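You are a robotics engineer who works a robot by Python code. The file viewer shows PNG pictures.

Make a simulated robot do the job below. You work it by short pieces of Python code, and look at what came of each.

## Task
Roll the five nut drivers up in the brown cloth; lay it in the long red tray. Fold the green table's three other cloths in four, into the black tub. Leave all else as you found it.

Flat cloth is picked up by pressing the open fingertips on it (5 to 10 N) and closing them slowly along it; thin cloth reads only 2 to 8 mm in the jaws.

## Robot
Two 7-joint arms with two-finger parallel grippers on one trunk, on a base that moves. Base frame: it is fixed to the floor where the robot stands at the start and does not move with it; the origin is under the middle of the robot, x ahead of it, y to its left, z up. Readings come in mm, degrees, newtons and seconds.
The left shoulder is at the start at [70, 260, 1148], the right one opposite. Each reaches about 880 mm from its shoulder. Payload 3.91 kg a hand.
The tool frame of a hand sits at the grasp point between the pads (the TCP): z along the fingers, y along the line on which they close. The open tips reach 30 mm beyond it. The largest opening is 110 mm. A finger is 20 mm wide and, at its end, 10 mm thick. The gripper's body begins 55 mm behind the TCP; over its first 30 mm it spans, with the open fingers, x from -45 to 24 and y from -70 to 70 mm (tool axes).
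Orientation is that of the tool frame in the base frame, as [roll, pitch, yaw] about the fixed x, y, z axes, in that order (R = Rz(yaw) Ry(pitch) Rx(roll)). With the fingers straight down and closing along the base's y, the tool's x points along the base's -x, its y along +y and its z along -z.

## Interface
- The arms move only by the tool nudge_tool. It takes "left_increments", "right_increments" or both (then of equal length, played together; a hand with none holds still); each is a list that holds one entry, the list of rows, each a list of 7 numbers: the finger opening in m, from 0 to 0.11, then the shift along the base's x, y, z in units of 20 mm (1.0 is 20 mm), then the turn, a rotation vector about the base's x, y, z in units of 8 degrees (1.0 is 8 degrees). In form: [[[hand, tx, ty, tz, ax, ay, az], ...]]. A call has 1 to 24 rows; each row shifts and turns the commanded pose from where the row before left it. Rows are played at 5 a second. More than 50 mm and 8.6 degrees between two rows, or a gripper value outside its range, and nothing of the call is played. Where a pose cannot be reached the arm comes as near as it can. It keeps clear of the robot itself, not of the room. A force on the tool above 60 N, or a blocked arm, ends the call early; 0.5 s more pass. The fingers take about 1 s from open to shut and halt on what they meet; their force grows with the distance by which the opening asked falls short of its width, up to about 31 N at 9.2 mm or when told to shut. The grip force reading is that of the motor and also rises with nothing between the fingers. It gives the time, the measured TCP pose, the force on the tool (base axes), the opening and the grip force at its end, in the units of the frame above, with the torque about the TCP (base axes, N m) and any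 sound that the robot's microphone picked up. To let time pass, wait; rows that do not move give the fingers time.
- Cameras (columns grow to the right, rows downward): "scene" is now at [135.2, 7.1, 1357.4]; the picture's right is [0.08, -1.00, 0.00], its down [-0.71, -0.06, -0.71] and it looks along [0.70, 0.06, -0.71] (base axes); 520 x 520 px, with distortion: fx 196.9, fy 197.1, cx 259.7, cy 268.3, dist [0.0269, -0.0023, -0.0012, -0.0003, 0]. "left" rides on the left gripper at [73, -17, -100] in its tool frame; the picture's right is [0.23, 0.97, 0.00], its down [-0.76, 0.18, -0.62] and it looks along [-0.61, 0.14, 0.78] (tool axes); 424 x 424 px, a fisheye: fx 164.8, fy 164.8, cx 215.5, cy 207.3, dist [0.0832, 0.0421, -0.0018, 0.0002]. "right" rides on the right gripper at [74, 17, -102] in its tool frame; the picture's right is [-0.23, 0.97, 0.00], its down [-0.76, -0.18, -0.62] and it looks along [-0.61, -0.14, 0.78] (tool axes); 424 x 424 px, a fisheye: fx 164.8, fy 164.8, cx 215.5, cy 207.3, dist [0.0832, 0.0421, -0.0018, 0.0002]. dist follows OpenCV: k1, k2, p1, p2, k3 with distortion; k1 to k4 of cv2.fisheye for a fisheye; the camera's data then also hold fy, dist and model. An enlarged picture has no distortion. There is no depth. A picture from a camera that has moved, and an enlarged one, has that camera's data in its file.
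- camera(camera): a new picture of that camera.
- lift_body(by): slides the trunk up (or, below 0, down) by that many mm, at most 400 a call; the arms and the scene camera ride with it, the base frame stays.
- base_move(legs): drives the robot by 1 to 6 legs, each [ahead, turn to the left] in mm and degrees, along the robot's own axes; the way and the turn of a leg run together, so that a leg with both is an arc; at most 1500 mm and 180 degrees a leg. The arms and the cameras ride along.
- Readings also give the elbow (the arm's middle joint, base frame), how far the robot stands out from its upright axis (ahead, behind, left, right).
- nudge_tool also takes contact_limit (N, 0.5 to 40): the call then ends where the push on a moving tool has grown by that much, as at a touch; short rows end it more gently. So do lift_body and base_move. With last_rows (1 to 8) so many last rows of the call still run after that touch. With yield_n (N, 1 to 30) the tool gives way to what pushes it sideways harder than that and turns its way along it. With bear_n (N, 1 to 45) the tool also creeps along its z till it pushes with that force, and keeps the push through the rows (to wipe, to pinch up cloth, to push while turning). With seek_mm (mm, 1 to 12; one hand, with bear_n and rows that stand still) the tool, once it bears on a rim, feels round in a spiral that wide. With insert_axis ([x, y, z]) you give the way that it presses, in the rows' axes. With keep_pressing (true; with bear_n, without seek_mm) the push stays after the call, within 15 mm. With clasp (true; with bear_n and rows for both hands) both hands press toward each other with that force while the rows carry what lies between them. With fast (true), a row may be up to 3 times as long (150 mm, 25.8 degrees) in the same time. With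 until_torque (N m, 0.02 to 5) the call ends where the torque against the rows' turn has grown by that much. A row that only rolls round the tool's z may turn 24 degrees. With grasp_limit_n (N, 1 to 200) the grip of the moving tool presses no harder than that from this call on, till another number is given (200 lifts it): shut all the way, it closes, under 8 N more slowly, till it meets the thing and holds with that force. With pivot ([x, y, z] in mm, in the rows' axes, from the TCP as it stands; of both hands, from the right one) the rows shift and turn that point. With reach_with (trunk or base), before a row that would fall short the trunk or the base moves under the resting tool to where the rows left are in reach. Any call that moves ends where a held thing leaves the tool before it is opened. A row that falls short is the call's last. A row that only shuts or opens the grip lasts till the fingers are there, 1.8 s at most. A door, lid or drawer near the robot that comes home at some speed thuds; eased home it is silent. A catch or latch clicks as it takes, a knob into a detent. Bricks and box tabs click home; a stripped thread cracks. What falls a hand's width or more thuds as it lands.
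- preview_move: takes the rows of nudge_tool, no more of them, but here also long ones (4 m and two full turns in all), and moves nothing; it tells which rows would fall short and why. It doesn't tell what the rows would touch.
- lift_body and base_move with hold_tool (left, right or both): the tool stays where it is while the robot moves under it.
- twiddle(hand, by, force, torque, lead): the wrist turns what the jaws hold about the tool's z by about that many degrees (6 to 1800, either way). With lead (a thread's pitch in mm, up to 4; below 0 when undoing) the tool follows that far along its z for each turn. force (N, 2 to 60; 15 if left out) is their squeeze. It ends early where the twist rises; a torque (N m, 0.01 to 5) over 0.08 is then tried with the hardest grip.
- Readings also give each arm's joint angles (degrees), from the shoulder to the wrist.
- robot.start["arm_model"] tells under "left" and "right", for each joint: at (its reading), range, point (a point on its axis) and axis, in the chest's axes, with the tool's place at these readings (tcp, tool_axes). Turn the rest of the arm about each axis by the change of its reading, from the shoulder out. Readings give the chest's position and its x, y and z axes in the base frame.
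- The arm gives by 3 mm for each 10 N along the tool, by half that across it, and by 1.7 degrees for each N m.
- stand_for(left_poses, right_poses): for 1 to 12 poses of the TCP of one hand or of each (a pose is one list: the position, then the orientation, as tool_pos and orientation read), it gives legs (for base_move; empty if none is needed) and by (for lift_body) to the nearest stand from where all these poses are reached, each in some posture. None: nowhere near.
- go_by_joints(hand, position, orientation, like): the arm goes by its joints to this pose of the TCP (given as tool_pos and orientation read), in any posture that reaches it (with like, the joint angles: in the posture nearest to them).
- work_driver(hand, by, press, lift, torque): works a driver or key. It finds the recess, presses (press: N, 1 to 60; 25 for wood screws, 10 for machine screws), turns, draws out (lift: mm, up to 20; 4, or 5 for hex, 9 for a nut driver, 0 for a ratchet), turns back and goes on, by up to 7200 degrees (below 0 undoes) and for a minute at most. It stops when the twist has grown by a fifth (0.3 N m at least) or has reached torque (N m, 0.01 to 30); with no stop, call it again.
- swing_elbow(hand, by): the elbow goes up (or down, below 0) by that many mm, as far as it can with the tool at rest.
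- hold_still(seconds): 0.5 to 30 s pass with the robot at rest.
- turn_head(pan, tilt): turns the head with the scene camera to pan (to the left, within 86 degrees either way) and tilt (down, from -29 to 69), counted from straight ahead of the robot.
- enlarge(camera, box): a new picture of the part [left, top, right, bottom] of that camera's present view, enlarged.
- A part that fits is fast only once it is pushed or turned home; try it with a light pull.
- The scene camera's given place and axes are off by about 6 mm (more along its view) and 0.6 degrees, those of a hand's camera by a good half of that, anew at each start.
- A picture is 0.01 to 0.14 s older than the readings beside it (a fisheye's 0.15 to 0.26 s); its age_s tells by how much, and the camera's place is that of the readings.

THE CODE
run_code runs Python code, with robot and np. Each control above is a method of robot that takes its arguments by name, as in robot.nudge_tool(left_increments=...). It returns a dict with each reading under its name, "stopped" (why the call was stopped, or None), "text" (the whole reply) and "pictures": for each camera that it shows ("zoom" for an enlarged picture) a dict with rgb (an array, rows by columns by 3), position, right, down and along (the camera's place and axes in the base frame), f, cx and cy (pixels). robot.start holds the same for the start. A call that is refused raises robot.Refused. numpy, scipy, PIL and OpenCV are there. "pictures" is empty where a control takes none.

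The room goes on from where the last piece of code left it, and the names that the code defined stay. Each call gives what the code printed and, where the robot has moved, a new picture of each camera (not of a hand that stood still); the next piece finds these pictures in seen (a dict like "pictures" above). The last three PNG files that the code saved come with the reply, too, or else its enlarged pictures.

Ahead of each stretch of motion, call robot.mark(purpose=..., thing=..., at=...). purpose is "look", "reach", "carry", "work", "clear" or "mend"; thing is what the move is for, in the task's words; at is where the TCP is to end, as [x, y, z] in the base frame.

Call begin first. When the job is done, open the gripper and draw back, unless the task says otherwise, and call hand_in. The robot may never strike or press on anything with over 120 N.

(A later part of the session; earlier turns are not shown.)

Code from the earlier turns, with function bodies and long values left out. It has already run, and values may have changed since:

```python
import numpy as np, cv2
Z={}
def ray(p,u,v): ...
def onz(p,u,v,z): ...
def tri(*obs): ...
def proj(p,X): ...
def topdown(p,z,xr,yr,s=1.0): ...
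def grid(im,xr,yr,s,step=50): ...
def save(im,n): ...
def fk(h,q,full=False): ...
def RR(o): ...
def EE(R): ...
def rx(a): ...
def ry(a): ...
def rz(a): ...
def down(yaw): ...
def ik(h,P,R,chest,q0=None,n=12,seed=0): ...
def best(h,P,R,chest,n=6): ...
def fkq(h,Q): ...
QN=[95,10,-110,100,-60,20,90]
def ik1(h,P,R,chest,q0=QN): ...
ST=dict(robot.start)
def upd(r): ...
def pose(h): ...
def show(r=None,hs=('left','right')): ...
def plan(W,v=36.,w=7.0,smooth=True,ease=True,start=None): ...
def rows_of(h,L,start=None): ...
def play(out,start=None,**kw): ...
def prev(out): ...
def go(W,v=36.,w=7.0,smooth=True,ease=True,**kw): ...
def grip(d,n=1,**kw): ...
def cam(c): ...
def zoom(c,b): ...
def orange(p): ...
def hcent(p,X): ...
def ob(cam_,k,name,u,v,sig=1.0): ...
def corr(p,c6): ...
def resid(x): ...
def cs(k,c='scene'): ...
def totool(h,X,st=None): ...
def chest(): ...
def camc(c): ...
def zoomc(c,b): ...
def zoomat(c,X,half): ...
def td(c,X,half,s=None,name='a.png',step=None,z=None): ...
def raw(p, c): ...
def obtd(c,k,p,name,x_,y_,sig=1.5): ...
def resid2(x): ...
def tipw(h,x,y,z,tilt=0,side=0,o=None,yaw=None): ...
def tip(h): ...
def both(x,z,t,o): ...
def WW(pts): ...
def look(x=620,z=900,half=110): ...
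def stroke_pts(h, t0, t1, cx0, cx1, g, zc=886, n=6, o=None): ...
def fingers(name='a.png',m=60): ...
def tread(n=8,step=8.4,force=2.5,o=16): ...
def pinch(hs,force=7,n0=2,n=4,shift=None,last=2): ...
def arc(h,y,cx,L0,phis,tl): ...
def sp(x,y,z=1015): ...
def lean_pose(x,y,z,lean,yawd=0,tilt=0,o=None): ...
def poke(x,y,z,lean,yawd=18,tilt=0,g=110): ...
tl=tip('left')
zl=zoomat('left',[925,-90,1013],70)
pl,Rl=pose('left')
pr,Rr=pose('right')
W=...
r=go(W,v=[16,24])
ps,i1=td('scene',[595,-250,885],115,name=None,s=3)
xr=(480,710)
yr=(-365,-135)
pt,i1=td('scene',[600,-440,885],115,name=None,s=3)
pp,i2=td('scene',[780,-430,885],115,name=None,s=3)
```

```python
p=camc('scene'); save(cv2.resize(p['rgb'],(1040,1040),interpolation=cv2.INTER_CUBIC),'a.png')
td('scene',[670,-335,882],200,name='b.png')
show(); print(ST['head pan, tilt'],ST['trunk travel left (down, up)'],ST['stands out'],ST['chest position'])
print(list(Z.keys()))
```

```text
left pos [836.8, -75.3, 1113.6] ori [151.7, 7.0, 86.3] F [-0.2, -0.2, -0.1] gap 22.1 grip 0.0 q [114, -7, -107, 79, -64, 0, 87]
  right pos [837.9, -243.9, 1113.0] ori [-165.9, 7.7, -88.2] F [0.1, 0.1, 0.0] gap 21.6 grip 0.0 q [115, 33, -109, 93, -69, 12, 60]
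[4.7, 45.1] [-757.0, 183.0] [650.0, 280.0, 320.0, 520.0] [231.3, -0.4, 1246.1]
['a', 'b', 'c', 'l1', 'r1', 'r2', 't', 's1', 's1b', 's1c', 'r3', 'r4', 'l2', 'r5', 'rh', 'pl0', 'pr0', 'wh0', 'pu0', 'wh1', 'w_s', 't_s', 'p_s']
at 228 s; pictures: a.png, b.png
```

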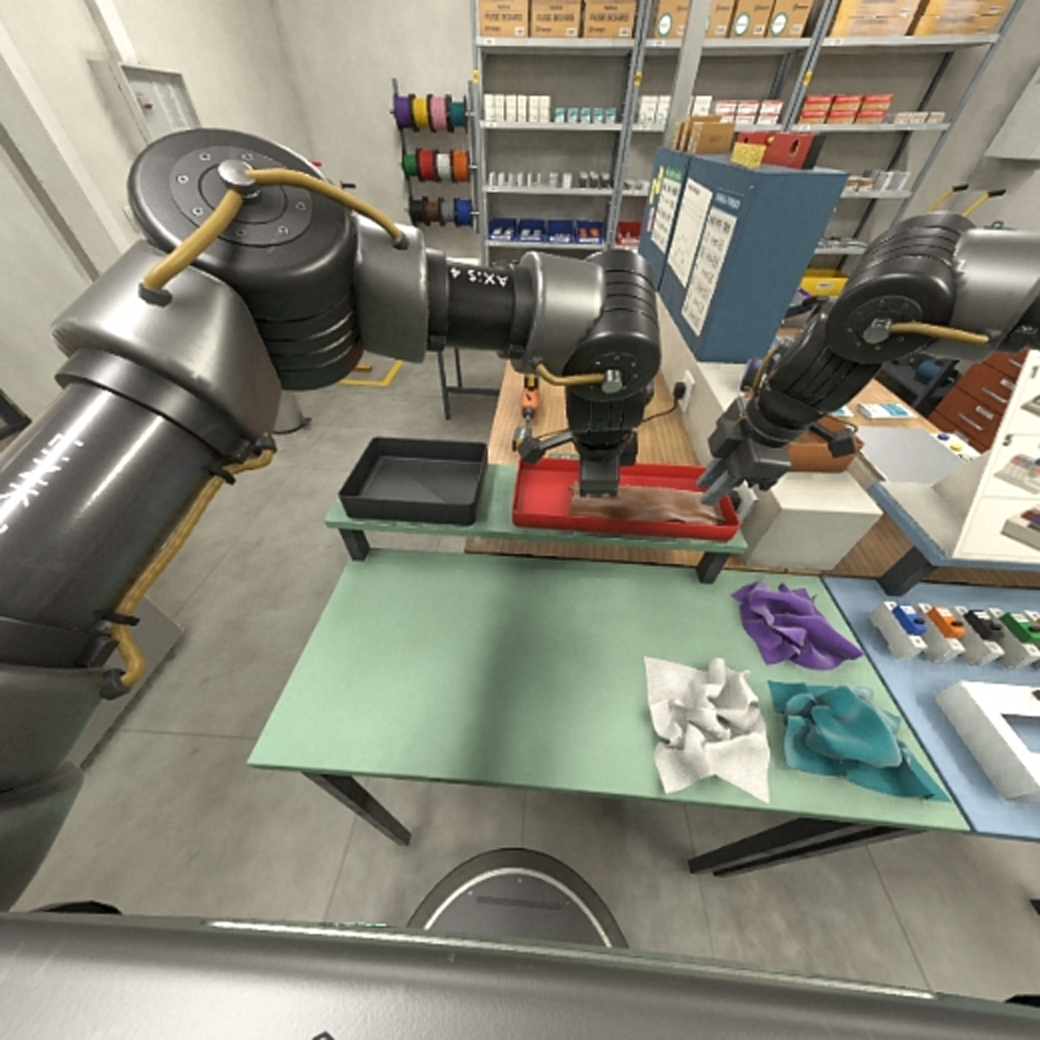

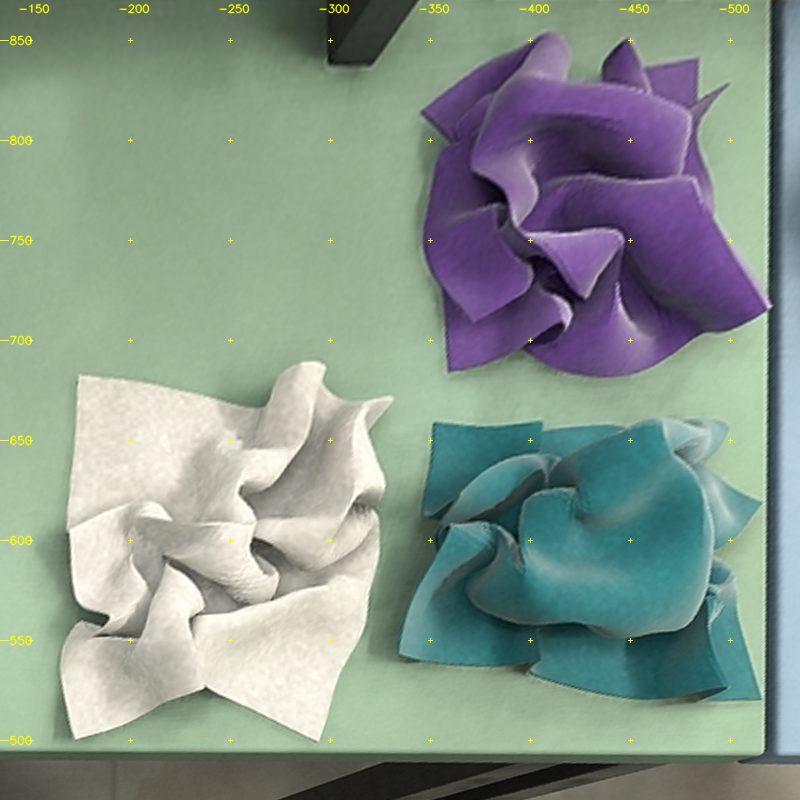

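```python
pr=zoomat('right',[600,-250,890],120); pl=zoomat('left',[600,-250,890],120); ps=zoomat('scene',[600,-250,890],110)
save(pr['rgb'],'a.png'); save(np.hstack([pl['rgb'],Z['wh1']['rgb']]) if Z['wh1']['rgb'].shape[0]==pl['rgb'].shape[0] else pl['rgb'],'b.png'); save(ps['rgb'],'c.png')
print(pr['rgb'].shape,pr['position'],pl['position'],Z['wh1']['position'])
```

```text
(424, 424, 3) [ 794.5 -333.3 1199. ] [ 774.2   19.3 1185.7] [ 548.2 -275.8 1090.4]
at 228 s; pictures: a.png, b.png, c.png
```

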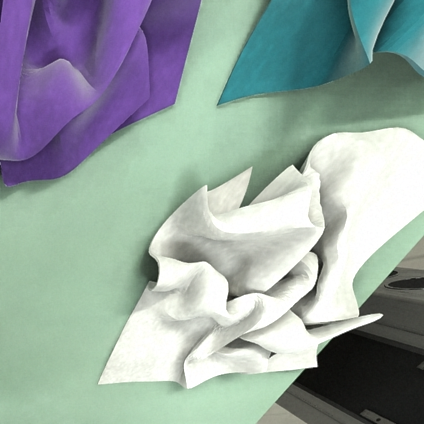

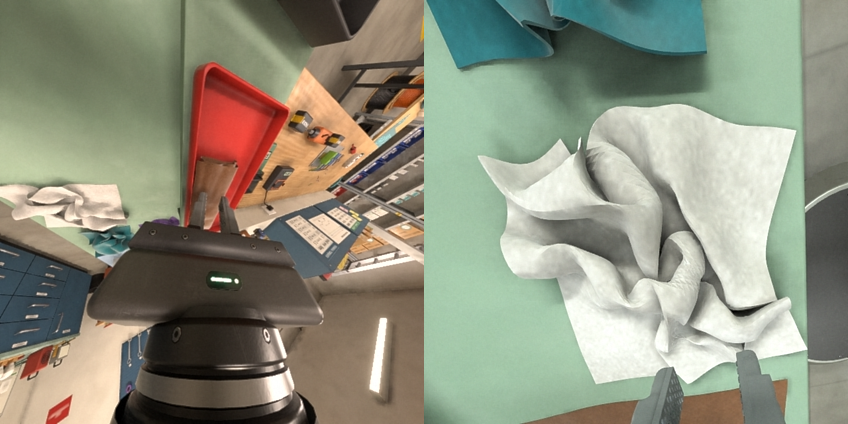

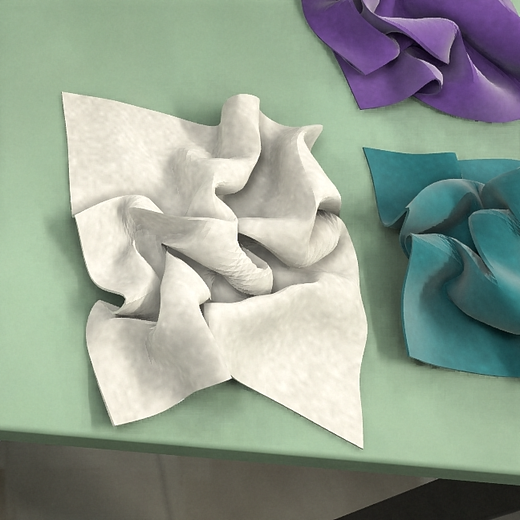

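```python
pr2=zoomat('right',[625,-295,895],50); ps2=zoomat('scene',[640,-295,895],55)
def up(p,k=2): return cv2.resize(p['rgb'],None,fx=k,fy=k,interpolation=cv2.INTER_CUBIC)
save(up(pr2),'a.png'); save(up(ps2,1.6),'b.png')
w=Z['wh1']
for nm,a,b in [('tip1',(207,185),(478-424,156)),('tip2',(251,167),(562-424,139)),('tip3',(293,165),(580-424,137)),('A',(98,384),(595-424,383))]:
    print(nm,tri((pr,*a),(w,*b)))
print(tri((pr,207,185),(w,54,156),(ps,322,125)))
print('A',tri((pr,98,384),(ps,63,93)), 'C',tri((w,796-424,130),(ps,363,447)),'B',tri((w,806-424,349),(ps,115,425)))
```

```text
tip1 (array([ 659.7, -319.2,  902.4]), [0.4, 0.4])
tip2 (array([ 624.8, -320.5,  876.4]), [0.2, 0.2])
tip3 (array([ 609.8, -315.9,  892.2]), [0.3, 0.3])
A (array([ 683.2, -174.3,  879.8]), [0.1, 0.1])
(array([ 659.9, -319.2,  902.8]), [0.4, 0.6, 0.4])
A (array([ 682.9, -175. ,  880.1]), [0.7, 0.7]) C (array([ 499.5, -294.5,  882.4]), [0.1, 0.1]) B (array([ 498.9, -170.2,  890.4]), [0.3, 0.3])
at 228 s; pictures: a.png, b.png
```

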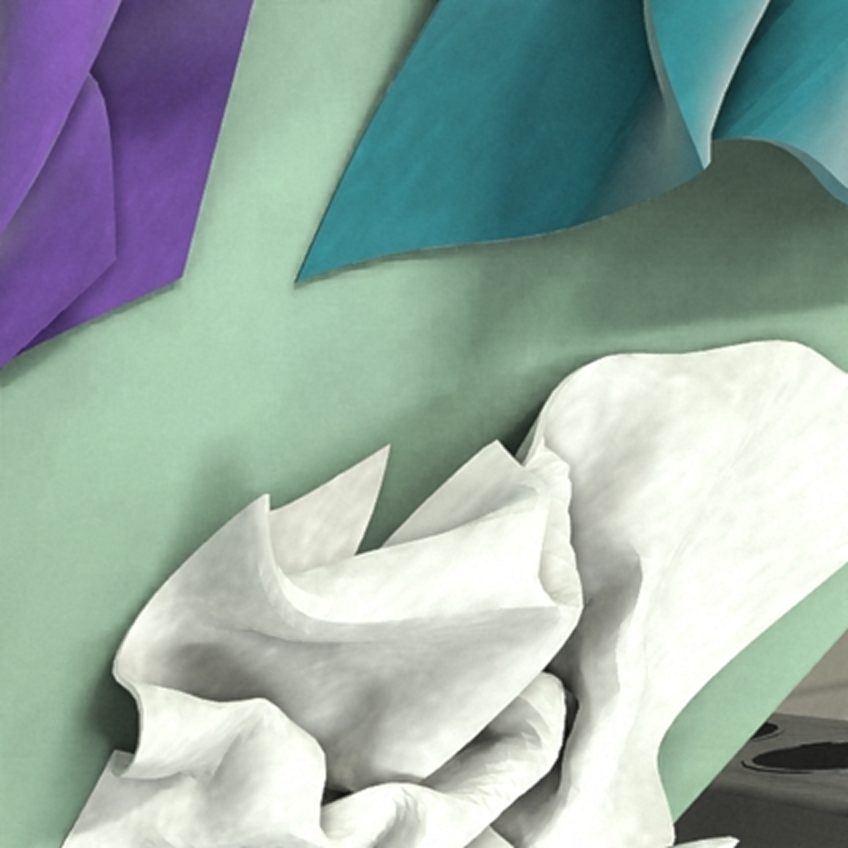

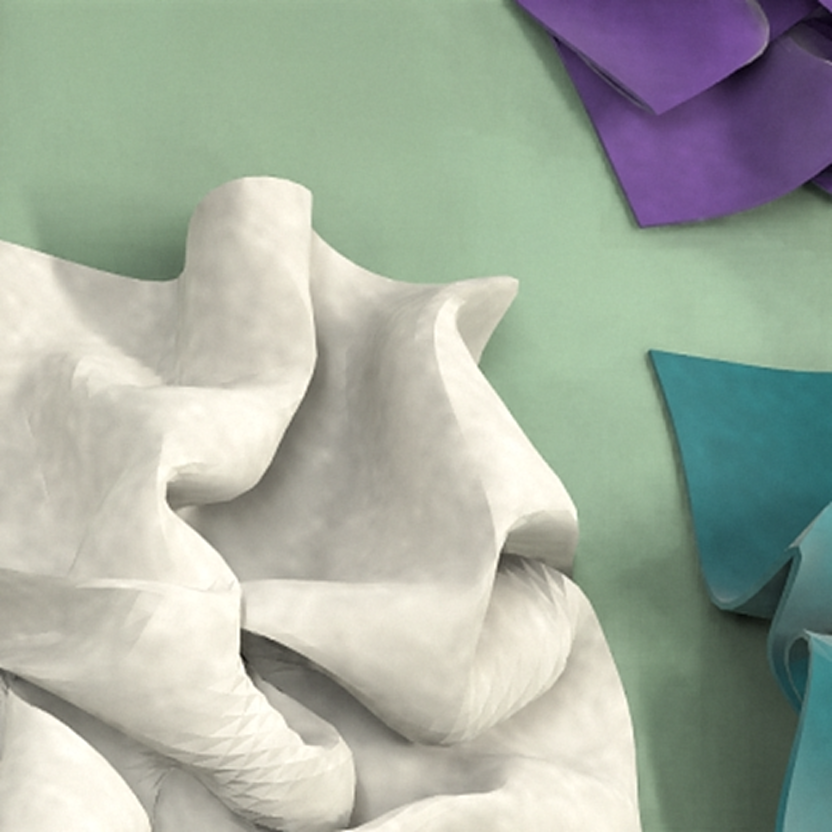

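```python
print(QN)
print(ST['robot x, y, heading'],ST['chest axes'],ST['left_elbow'],ST['right_elbow'])
for h in('left','right'): print(h,[j['range'] for j in robot.start['arm_model'][h]['joints']] if 'joints' in robot.start['arm_model'][h] else robot.start['arm_model'][h])
pp=zoomat('right',[750,-430,890],110); pt=zoomat('right',[590,-425,890],110); save(np.hstack([up(pp,1.6),up(pt,1.6)]),'a.png')
qp=zoomat('scene',[750,-430,890],100); qt=zoomat('scene',[590,-425,890],100); save(np.hstack([up(qp,1.3),up(qt,1.3)]),'b.png')
```

```text
[95, 10, -110, 100, -60, 20, 90]
[230.6, -1.9, -0.3] [[1.0, -0.0035, -0.0003], [0.0035, 1.0, 0.0], [0.0003, 0.0, 1.0]] [644.0, 182.0, 1390.0] [603.0, -446.0, 1379.0]
left {'at': [126.34, 30.63, -127.11, 92.52, -71.85, 30.0, 146.53], 'range': [[-66.0, 170.0], [-23.0, 147.0], [-147.0, 147.0], [2.0, 144.0], [-84.0, 84.0], [-115.0, 115.0], [-172.0, 172.0]], 'point': [[69.8, 187.7, 0.1], [69.8, 260.1, 0.1], [148.5, 317.9, 58.0], [353.3, 431.6, 185.5], [527.4, 282.1, 139.0], [559.8, 303.3, 71.8], [559.8, 303.1, 16.8]], 'axis': [[0.0, -1.0, -0.0001], [-0.5928, -0.0001, 0.8054], [-0.693, -0.5095, -0.5101], [0.2251, 0.5192, -0.8244], [-0.7225, -0.4788, -0.4988], [-0.5511, 0.8345, -0.0028], [-0.0004, 0.0031, 1.0]], 'slides': [False, False, False, False, False, False, False], 'tcp': [559.9, 302.7, -118.2], 'tool_axes': [[-1.0, 0.0005, -0.0004], [0.0005, 1.0, -0.0031], [0.0004, -0.0031, -1.0]]}
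right {'at': [166.29, 6.3, -146.67, 107.72, -27.14, 61.26, -172.44], 'range': [[-66.0, 170.0], [-23.0, 147.0], [-147.0, 147.0], [2.0, 144.0], [-84.0, 84.0], [-115.0, 115.0], [-172.0, 172.0]], 'point': [[69.8, -187.9, 0.1], [69.8, -260.2, 0.1], [96.5, -272.7, 109.7], [184.5, -284.9, 361.2], [365.2, -154.5, 289.4], [432.7, -145.6, 252.2], [432.7, -145.6, 197.2]], 'axis': [[0.0, -1.0, -0.0001], [0.9716, 0.0, -0.2368], [0.2354, -0.1098, 0.9657], [-0.5121, 0.8305, 0.2192], [0.4757, 0.0617, 0.8775], [-0.1295, 0.9916, 0.0005], [0.0013, 0.0007, -1.0]], 'slides': [False, False, False, False, False, False, False], 'tcp': [432.9, -145.5, 62.2], 'tool_axes': [[-1.0, 0.002, -0.0013], [0.002, 1.0, 0.0007], [0.0013, 0.0007, -1.0]]}
at 228 s; pictures: a.png, b.png
```

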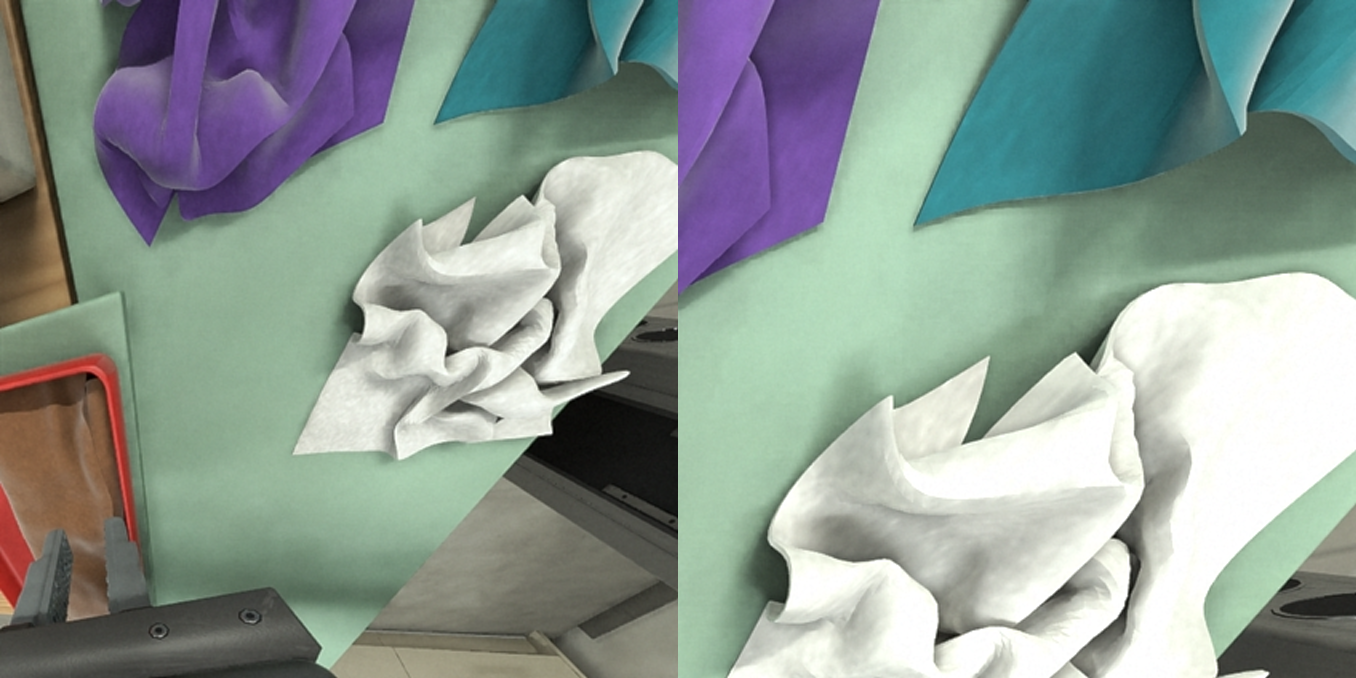

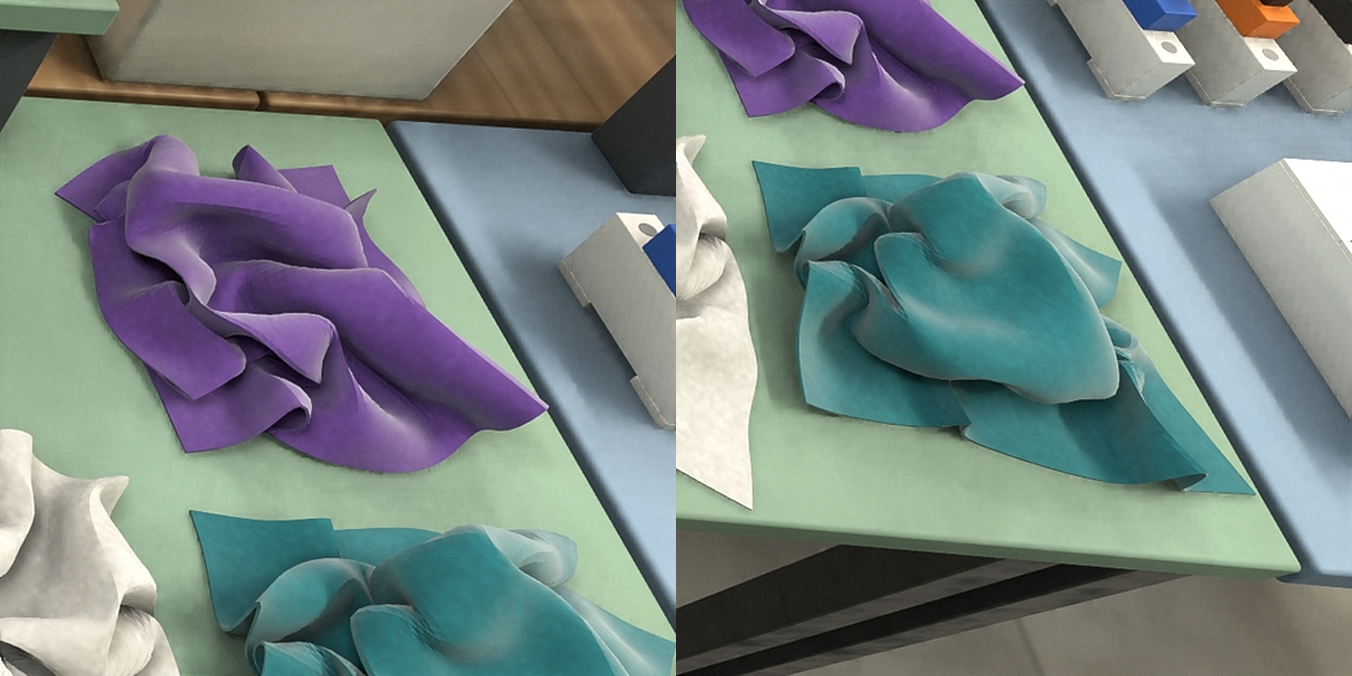

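```python
def ikw(h,wp,base,cz=1246,q0=QN):
    P,R=wp[0],wp[1]; Rb=rz(base[2]); P2=Rb.T@(P-np.array([base[0],base[1],0])); R2=Rb.T@R
    return ik(h,P2,R2,np.array([0,0,cz]),q0=q0,n=1)[0]
def test(base,cz=1246,yc=-150):
    T=[('wB','left',tipw('left',516,-178,881,yaw=103)),('wC','right',tipw('right',517,-289,881,yaw=-114)),
       ('hangL','left',tipw('left',560,yc+105,1140)),('hangR','right',tipw('right',560,yc-105,1140)),
       ('midL','left',tipw('left',580,yc+105,1020)),('midR','right',tipw('right',580,yc-105,1020)),
       ('farL','left',tipw('left',750,yc+105,980)),('farR','right',tipw('right',750,yc-105,980)),
       ('endL','left',tipw('left',620,yc+105,881)),('endR','right',tipw('right',620,yc-105,881)),
       ('tNL','left',tipw('left',555,-345,881)),('tNR','right',tipw('right',533,-500,881)),('tFL','right',tipw('right',645,-363,881,yaw=0)),
       ('pNL','left',tipw('left',698,-368,881)),('pFL','right',tipw('right',800,-355,881,tilt=-20)),
       ('tub','left',tipw('left',915,214,1005,tilt=-10,yaw=0)),('tub90','left',tipw('left',915,214,1005,tilt=-10,yaw=90)),('tubhi','left',tipw('left',915,214,1200,tilt=-10,yaw=0)),
       ('f2L','left',tipw('left',670,yc+100,881,yaw=0)),('f2L180','left',tipw('left',670,yc,881,yaw=180))]
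    s=''
    for n,h,wp in T:
        e,m,q=ikw(h,wp,base,cz); s+=f'{n}:{e:.0f}/{m:.0f}/j4={q[3]:.0f} '
    print(base,cz,s,'\n')
test((231,-2,-25)); test((231,-2,-30),yc=-170); test((231,-2,-30),1300,yc=-170); test((200,-190,0)); test((215,-140,-12)); test((200,-200,0),1290)
```

```text
(231, -2, -25) 1246 wB:0/10/j4=113 wC:0/17/j4=127 hangL:0/6/j4=138 hangR:0/23/j4=121 midL:0/4/j4=140 midR:0/24/j4=120 farL:0/21/j4=112 farR:0/16/j4=70 endL:0/16/j4=128 endR:0/22/j4=104 tNL:17/0/j4=63 tNR:0/18/j4=108 tFL:0/24/j4=96 pNL:28/0/j4=41 pFL:0/25/j4=72 tub:0/11/j4=99 tub90:0/11/j4=99 tubhi:0/4/j4=89 f2L:0/22/j4=120 f2L180:76/0/j4=81  

(231, -2, -30) 1246 wB:0/5/j4=117 wC:0/22/j4=122 hangL:0/5/j4=139 hangR:0/23/j4=115 midL:0/3/j4=141 midR:0/24/j4=114 farL:0/20/j4=115 farR:0/11/j4=60 endL:0/14/j4=130 endR:0/22/j4=99 tNL:0/0/j4=69 tNR:0/20/j4=103 tFL:0/23/j4=90 pNL:7/0/j4=42 pFL:0/25/j4=63 tub:0/7/j4=103 tub90:0/7/j4=103 tubhi:0/0/j4=93 f2L:0/22/j4=122 f2L180:83/0/j4=82  

(231, -2, -30) 1300 wB:0/10/j4=112 wC:0/21/j4=117 hangL:0/2/j4=142 hangR:0/23/j4=118 midL:0/4/j4=140 midR:0/23/j4=113 farL:0/20/j4=112 farR:0/10/j4=59 endL:0/20/j4=124 endR:0/21/j4=93 tNL:0/0/j4=61 tNR:0/21/j4=98 tFL:0/23/j4=84 pNL:12/0/j4=39 pFL:0/25/j4=58 tub:0/11/j4=102 tub90:0/11/j4=102 tubhi:0/2/j4=98 f2L:0/21/j4=116 f2L180:67/0/j4=82  

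(200, -190, 0) 1246 wB:0/15/j4=124 wC:0/9/j4=135 hangL:0/10/j4=134 hangR:0/18/j4=126 midL:0/10/j4=134 midR:0/17/j4=127 farL:0/21/j4=94 farR:0/21/j4=87 endL:0/22/j4=120 endR:0/22/j4=113 tNL:7/0/j4=83 tNR:0/4/j4=140 tFL:0/21/j4=116 pNL:28/0/j4=52 pFL:0/22/j4=96 tub:0/17/j4=43 tub90:0/16/j4=43 tubhi:13/0/j4=30 f2L:0/22/j4=109 f2L180:16/0/j4=92  

(215, -140, -12) 1246 wB:0/15/j4=128 wC:0/12/j4=132 hangL:0/0/j4=144 hangR:0/21/j4=123 midL:0/0/j4=144 midR:0/21/j4=123 farL:0/20/j4=109 farR:0/18/j4=79 endL:0/14/j4=130 endR:0/22/j4=108 tNL:0/0/j4=88 tNR:0/14/j4=130 tFL:0/24/j4=109 pNL:3/0/j4=45 pFL:0/23/j4=87 tub:0/14/j4=75 tub90:0/14/j4=75 tubhi:0/3/j4=63 f2L:0/21/j4=120 f2L180:51/0/j4=96  

(200, -200, 0) 1290 wB:0/17/j4=121 wC:0/15/j4=129 hangL:0/6/j4=138 hangR:0/17/j4=127 midL:0/10/j4=134 midR:0/19/j4=125 farL:0/21/j4=93 farR:0/21/j4=84 endL:0/21/j4=116 endR:0/21/j4=107 tNL:1/0/j4=79 tNR:0/9/j4=135 tFL:0/21/j4=111 pNL:24/0/j4=47 pFL:0/23/j4=91 tub:0/18/j4=40 tub90:0/18/j4=40 tubhi:5/0/j4=29 f2L:0/22/j4=105 f2L180:5/0/j4=91
at 228 s; pictures: none, as the robot has not moved
```

```python
for b in [(190,-200,-10),(190,-230,-8),(180,-200,-14),(200,-240,-5)]:
    test(b,1246,yc=-175)
p0=robot.start['pictures']['scene']; im=cv2.resize(p0['rgb'],(1040,1040),interpolation=cv2.INTER_CUBIC).copy()
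for c,col in(((231,-2),(255,255,0)),((190,-210),(255,0,0))):
    a=np.linspace(0,2*np.pi,80); pts=np.stack([c[0]+290*np.cos(a),c[1]+290*np.sin(a),0*a],1); uv=proj(p0,pts)*2
    for u,v in uv: cv2.circle(im,(int(u),int(v)),2,col,-1)
save(im,'a.png')
save(np.hstack([up(robot.start['pictures']['right'],1.5),up(camc('left'),1.5)]),'b.png')
```

```text
(190, -200, -10) 1246 wB:0/11/j4=133 wC:0/19/j4=123 hangL:0/3/j4=141 hangR:0/24/j4=116 midL:0/3/j4=141 midR:0/23/j4=116 farL:0/19/j4=103 farR:0/14/j4=70 endL:0/17/j4=127 endR:0/20/j4=101 tNL:0/8/j4=97 tNR:0/14/j4=130 tFL:0/22/j4=102 pNL:0/6/j4=62 pFL:0/22/j4=79 tub:0/14/j4=56 tub90:0/14/j4=56 tubhi:3/0/j4=33 f2L:0/21/j4=116 f2L180:33/0/j4=97  

(190, -230, -8) 1246 wB:0/9/j4=135 wC:0/17/j4=121 hangL:0/3/j4=141 hangR:0/24/j4=115 midL:0/2/j4=142 midR:0/20/j4=115 farL:0/19/j4=102 farR:0/13/j4=69 endL:0/17/j4=127 endR:0/18/j4=100 tNL:0/9/j4=101 tNR:0/12/j4=132 tFL:0/22/j4=103 pNL:0/8/j4=68 pFL:0/21/j4=80 tub:0/14/j4=48 tub90:0/14/j4=48 tubhi:11/0/j4=28 f2L:0/20/j4=116 f2L180:27/0/j4=100  

(180, -200, -14) 1246 wB:0/9/j4=135 wC:0/17/j4=118 hangL:0/1/j4=143 hangR:0/22/j4=110 midL:0/0/j4=144 midR:0/19/j4=110 farL:0/18/j4=105 farR:0/6/j4=58 endL:0/15/j4=129 endR:0/16/j4=94 tNL:0/12/j4=100 tNR:0/20/j4=124 tFL:0/22/j4=95 pNL:0/12/j4=67 pFL:0/22/j4=69 tub:0/13/j4=58 tub90:0/13/j4=58 tubhi:3/0/j4=37 f2L:0/20/j4=118 f2L180:36/0/j4=99  

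(200, -240, -5) 1246 wB:0/9/j4=135 wC:0/17/j4=124 hangL:0/3/j4=141 hangR:0/25/j4=118 midL:0/3/j4=141 midR:0/22/j4=118 farL:0/20/j4=102 farR:0/17/j4=76 endL:0/18/j4=126 endR:0/20/j4=104 tNL:0/7/j4=102 tNR:0/7/j4=137 tFL:0/22/j4=107 pNL:0/6/j4=68 pFL:0/21/j4=86 tub:0/15/j4=45 tub90:0/15/j4=45 tubhi:13/0/j4=28 f2L:0/21/j4=115 f2L180:25/0/j4=100
at 228 s; pictures: a.png, b.png
```

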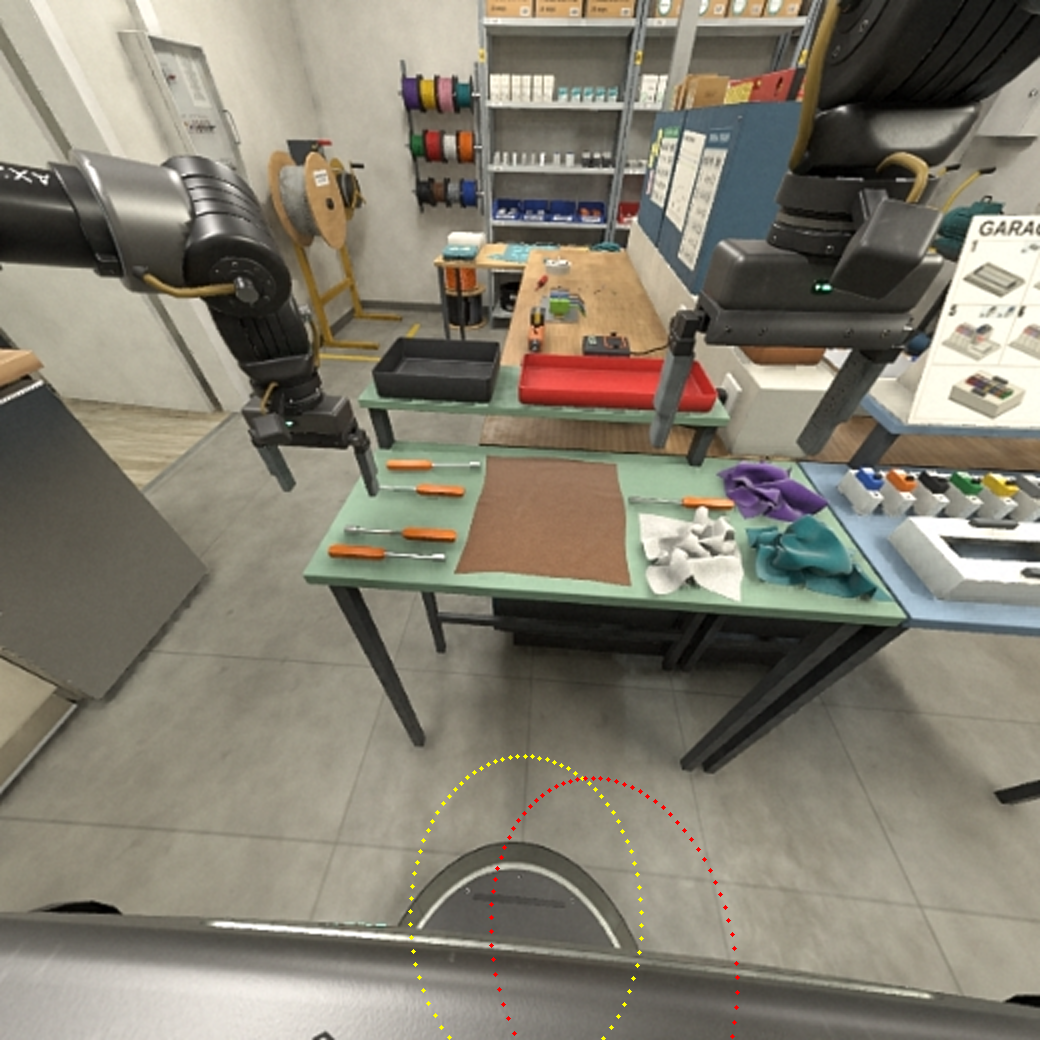

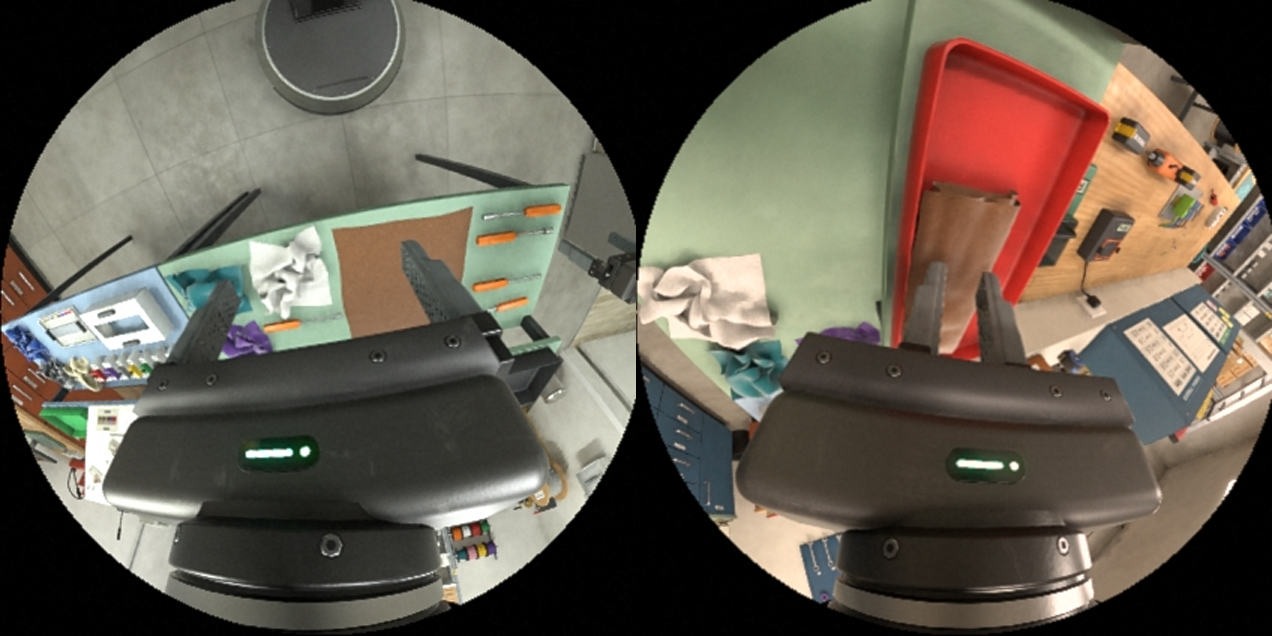

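```python
BF=(190,-195,-8); BN=ST['robot x, y, heading']
def tonow(wp):
    Rr=rz(BN[2]-BF[2]); return (np.array([BN[0],BN[1],0])+Rr@(wp[0]-np.array([BF[0],BF[1],0])),Rr@wp[1],wp[2])
wl=tonow(tipw('left',522,-160,985,yaw=94,o=21)); wr=tonow(tipw('right',522,-305,985,yaw=-100,o=21))
print(wl[0],wr[0])
out=plan({'left':[wl],'right':[wr]},v=40)
t=prev(out); print(t)
print(onz(p0,205/2,575/2,0),onz(p0,95/2,698/2,0))
```

```text
[ 554.9   77.3 1015. ] [ 574.3  -66.4 1015. ]
every row is in reach
[1130.4 1465.9    0. ] [ 593.8 1483.5    0. ]
at 228 s; pictures: scene
```

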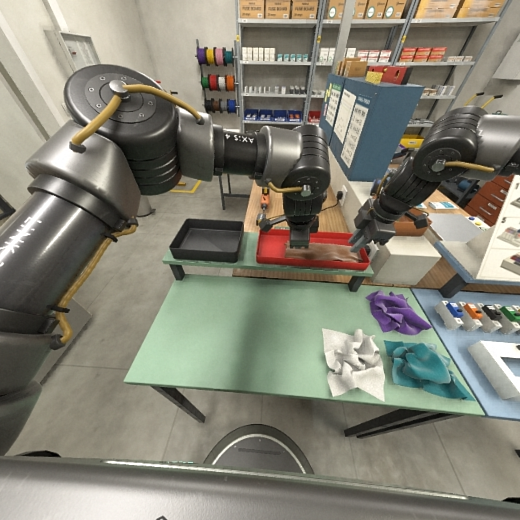

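```python
robot.mark(purpose='clear',thing='brown cloth roll',at=[555,77,1015])
r=play(out); show(r); print(ST['stands out'],ST['left_elbow'],ST['right_elbow'])
if not r['stopped']:
    robot.mark(purpose='reach',thing='white cloth',at=[522,-160,1015])
    r=upd(robot.base_move(legs=[[0,78],[-197,0],[0,-86]])); show(r); print(ST['robot x, y, heading'],ST['chest position'])
```

```text
left pos [554.3, 77.7, 1014.9] ori [179.9, 0.1, 101.7] F [-0.1, -0.2, 0.1] gap 22.1 grip 0.0 q [109, 6, -103, 138, -68, 4, 142]
  right pos [573.6, -66.5, 1014.8] ori [-179.6, 0.1, -92.5] F [0.0, -0.1, 0.1] gap 21.6 grip 0.1 q [110, 5, -105, 133, -67, 5, 128]
  | left joints allow a turn about the tool's z of: [310.0, -30.0]
  | right joints allow a turn about the tool's z of: [40.0, -300.0]
[510.0, 280.0, 350.0, 340.0] [662.0, 269.0, 1365.0] [659.0, -267.0, 1370.0]
  left pos [513.8, -180.1, 1014.8] ori [179.9, 0.1, 90.4] F [-0.5, -0.1, 0.0] gap 22.1 grip 0.0 q [109, 6, -103, 138, -68, 4, 142]
  right pos [504.1, -325.0, 1015.3] ori [-179.7, 0.0, -103.6] F [0.3, 0.3, -0.1] gap 21.6 grip 0.1 q [110, 5, -105, 133, -67, 5, 128]
[178.1, -193.9, -11.4] [181.1, -193.4, 1246.8]
at 239 s; pictures: scene, right, left
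```

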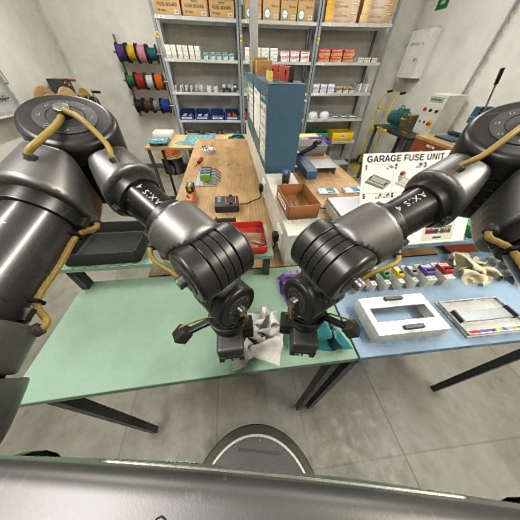

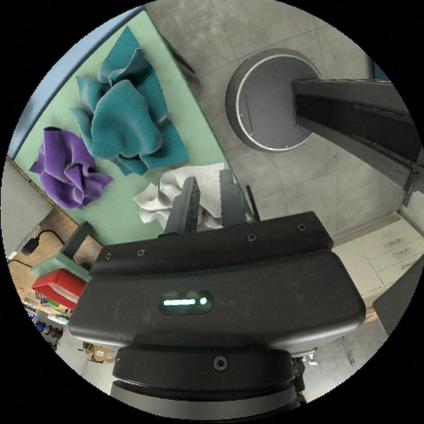

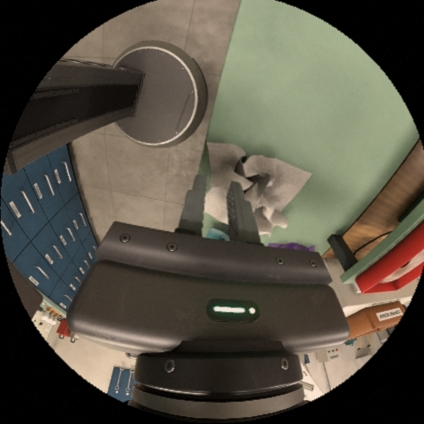

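```python
pl,il=td('left',[540,-200,886],70,name=None,s=5); pr,ir=td('right',[540,-270,882],70,name=None,s=5); save(np.hstack([il,ir]),'a.png')
td('right',[640,-420,882],170,name='b.png')
Z['t_r']=zoomat('right',[580,-425,890],110); Z['p_r']=zoomat('right',[750,-430,890],100)
save(np.hstack([up(Z['t_r'],1.7),up(Z['p_r'],1.7)]),'c.png')
```

```text
at 239 s; pictures: a.png, b.png, c.png
```

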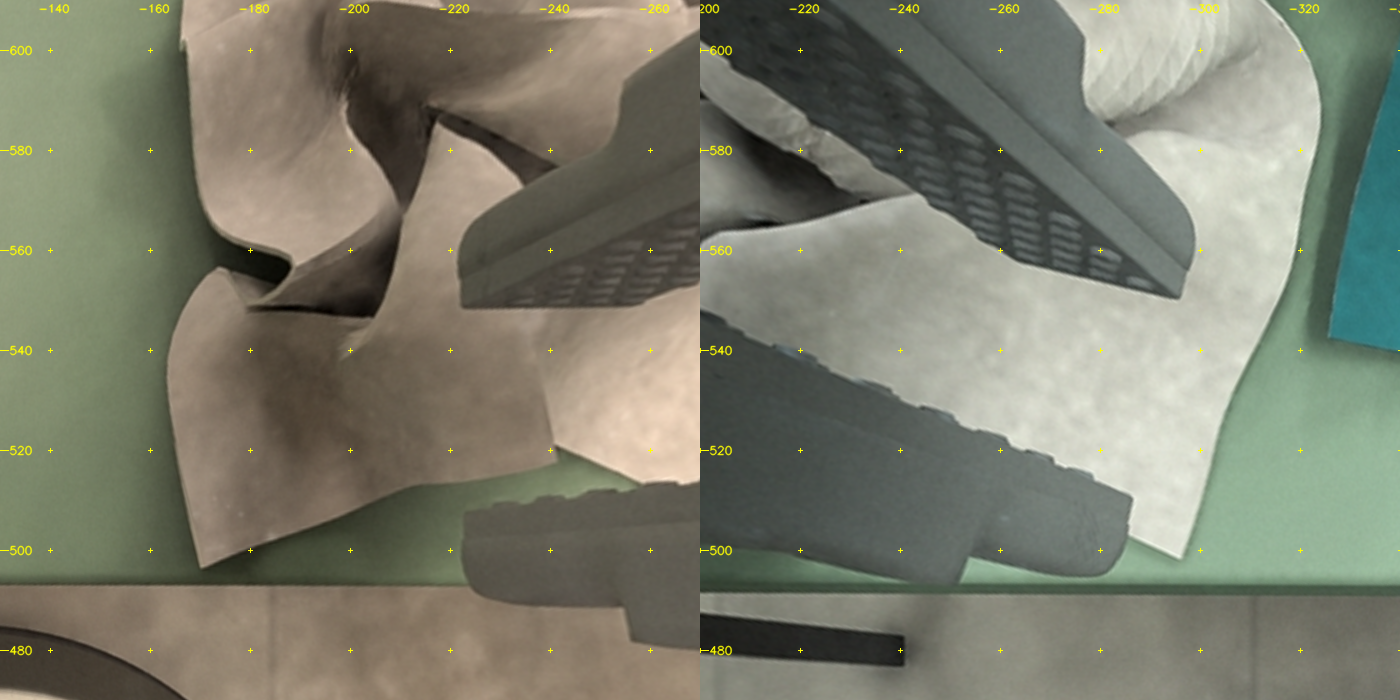

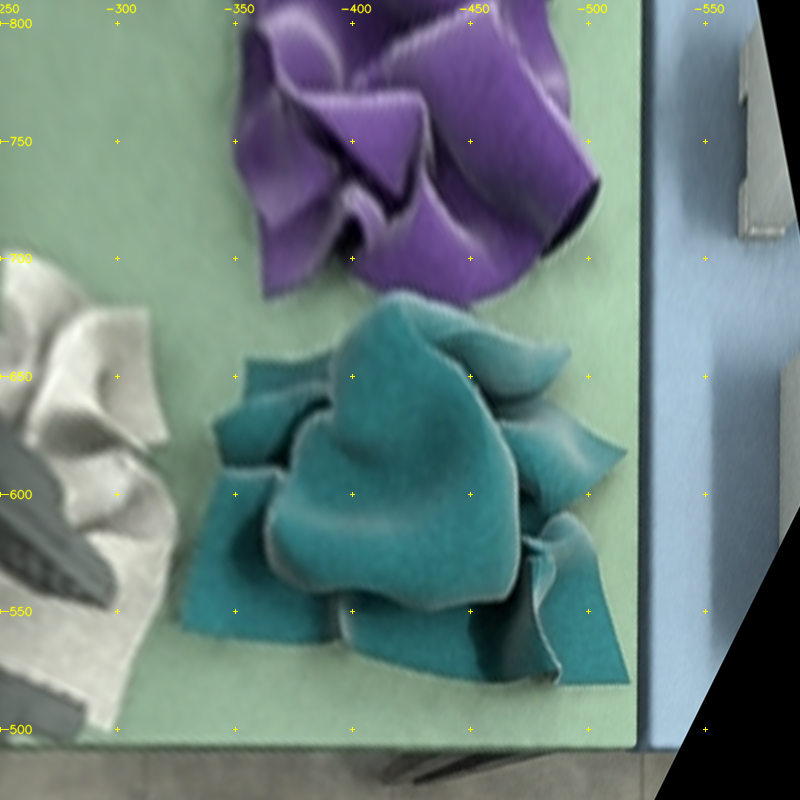

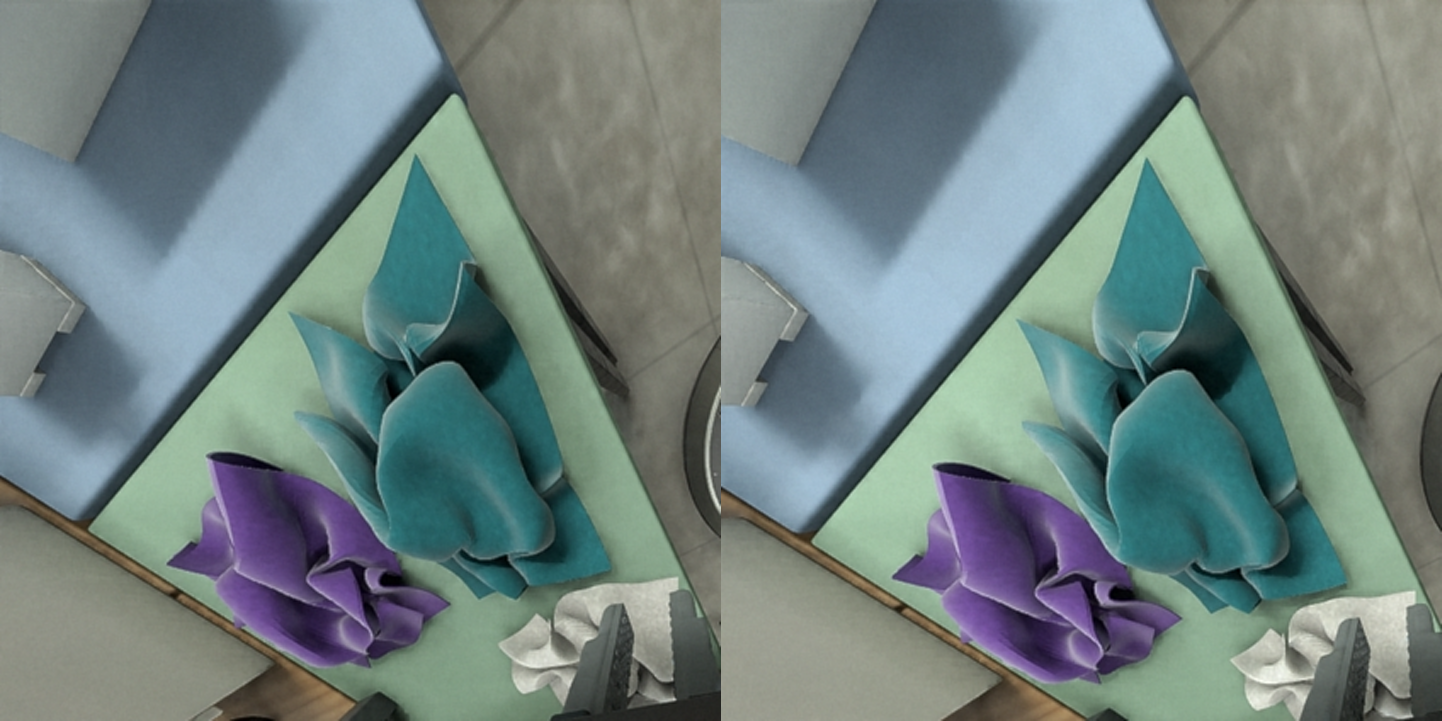

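```python
for yl,yr,sd in [(100,-104,0),(95,-98,0),(92,-94,0),(95,-98,3)]:
    W={'left':[tipw('left',515,-176.5,915,yaw=yl,side=sd,o=21),tipw('left',515,-176.5,882.5,yaw=yl,side=sd,o=21)],
       'right':[tipw('right',517,-289.5,915,yaw=yr,side=sd,o=21),tipw('right',517,-289.5,882.5,yaw=yr,side=sd,o=21)]}
    print(yl,yr,sd,prev(plan(W,v=[30,16])))
```

```text
100 -104 0 left hand would fall short: row 6 (row 6: the arm would meet the other arm; short by 3.0 mm and 0.0 degrees; another posture of the arm reaches the last pose; with reach_with the robot looks for a place from which the rows are in reach)
95 -98 0 left hand would fall short: row 6 (row 6: the arm would meet the other arm; short by 4.0 mm and 0.0 degrees; another posture of the arm reaches the last pose; with reach_with the robot looks for a place from which the rows are in reach)
92 -94 0 left hand would fall short: row 6 (row 6: the arm would meet the other arm; short by 4.0 mm and 0.0 degrees; another posture of the arm reaches the last pose; with reach_with the robot looks for a place from which the rows are in reach)
95 -98 3 every row is in reach
at 239 s; pictures: scene
```

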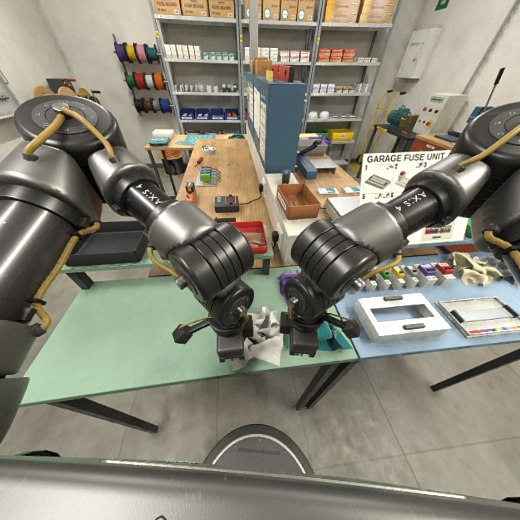

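```python
W={'left':[tipw('left',515,-176.5,912,yaw=100,side=3,o=21),tipw('left',515,-176.5,883,yaw=100,side=3,o=21)],
   'right':[tipw('right',517,-289.5,912,yaw=-104,side=3,o=21),tipw('right',517,-289.5,883,yaw=-104,side=3,o=21)]}
out=plan(W,v=[30,16]); t=prev(out); print(t)
if 'every row' in t:
    robot.mark(purpose='reach',thing='white cloth',at=[515,-176,912])
    r=play(out); show(r); print(tip('left'),tip('right'))
    fingers('a.png',70)
```

```text
every row is in reach
  left pos [515.0, -175.2, 912.8] ori [-179.3, 3.0, 100.1] F [-0.4, 0.0, 0.3] gap 19.0 grip 0.1 q [93, 6, -112, 133, -68, -14, 144]
  right pos [517.0, -291.2, 912.7] ori [179.1, 2.9, -103.9] F [0.2, 0.5, 0.2] gap 21.6 grip 0.0 q [95, 0, -112, 122, -65, -7, 121]
  | left joints allow a turn about the tool's z of: [310.0, -20.0]
  | right joints allow a turn about the tool's z of: [50.0, -290.0]
[ 514.9 -176.8  882.8] [ 516.9 -289.6  882.7]
at 241 s; pictures: scene, right, left, a.png
```

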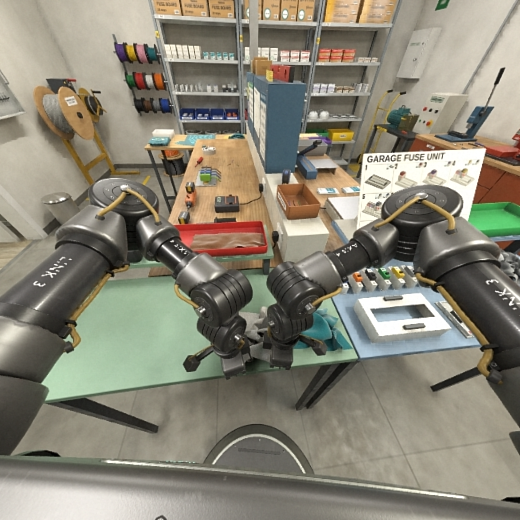

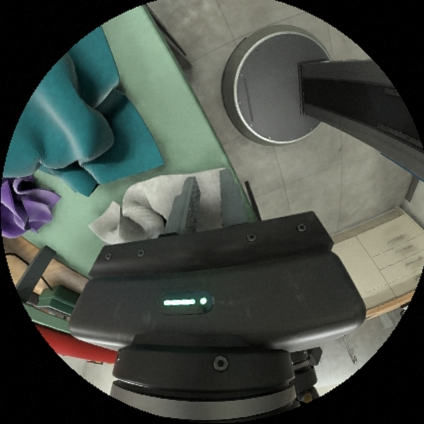

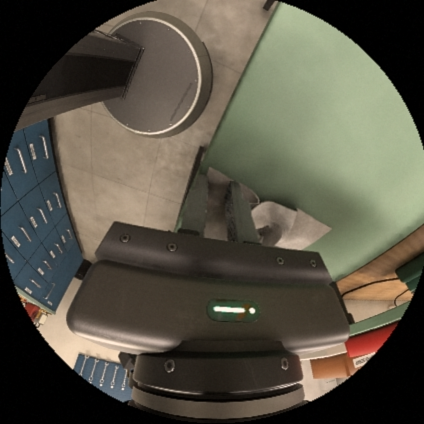

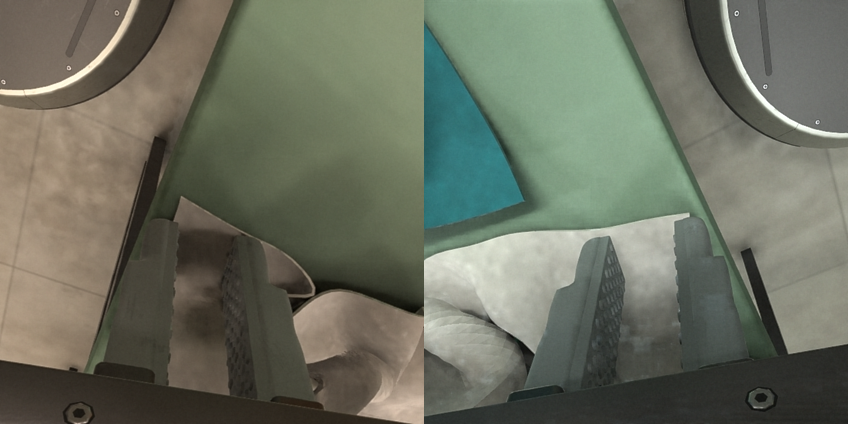

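```python
r=pinch(['left','right'],force=7,shift={'left':[7,1.3,0],'right':[7,-1.8,0]}); show(r); print(tip('left'),tip('right'))
fingers('a.png',70)
```

```text
left pos [520.5, -174.2, 912.3] ori [-179.6, 2.9, 100.1] F [-1.3, -0.2, 4.3] gap 0.0 grip 20.5 q [93, 7, -112, 132, -68, -14, 143]
  right pos [523.2, -292.2, 911.8] ori [179.5, 2.7, -103.8] F [-1.7, -0.3, 9.7] gap 0.0 grip 19.5 q [95, 0, -112, 120, -65, -7, 119]
  | left joints allow a turn about the tool's z of: [310.0, -30.0]
  | right joints allow a turn about the tool's z of: [50.0, -290.0]
[ 520.6 -175.7  882.3] [ 523.3 -290.8  881.8]
at 243 s; pictures: scene, right, left, a.png
```

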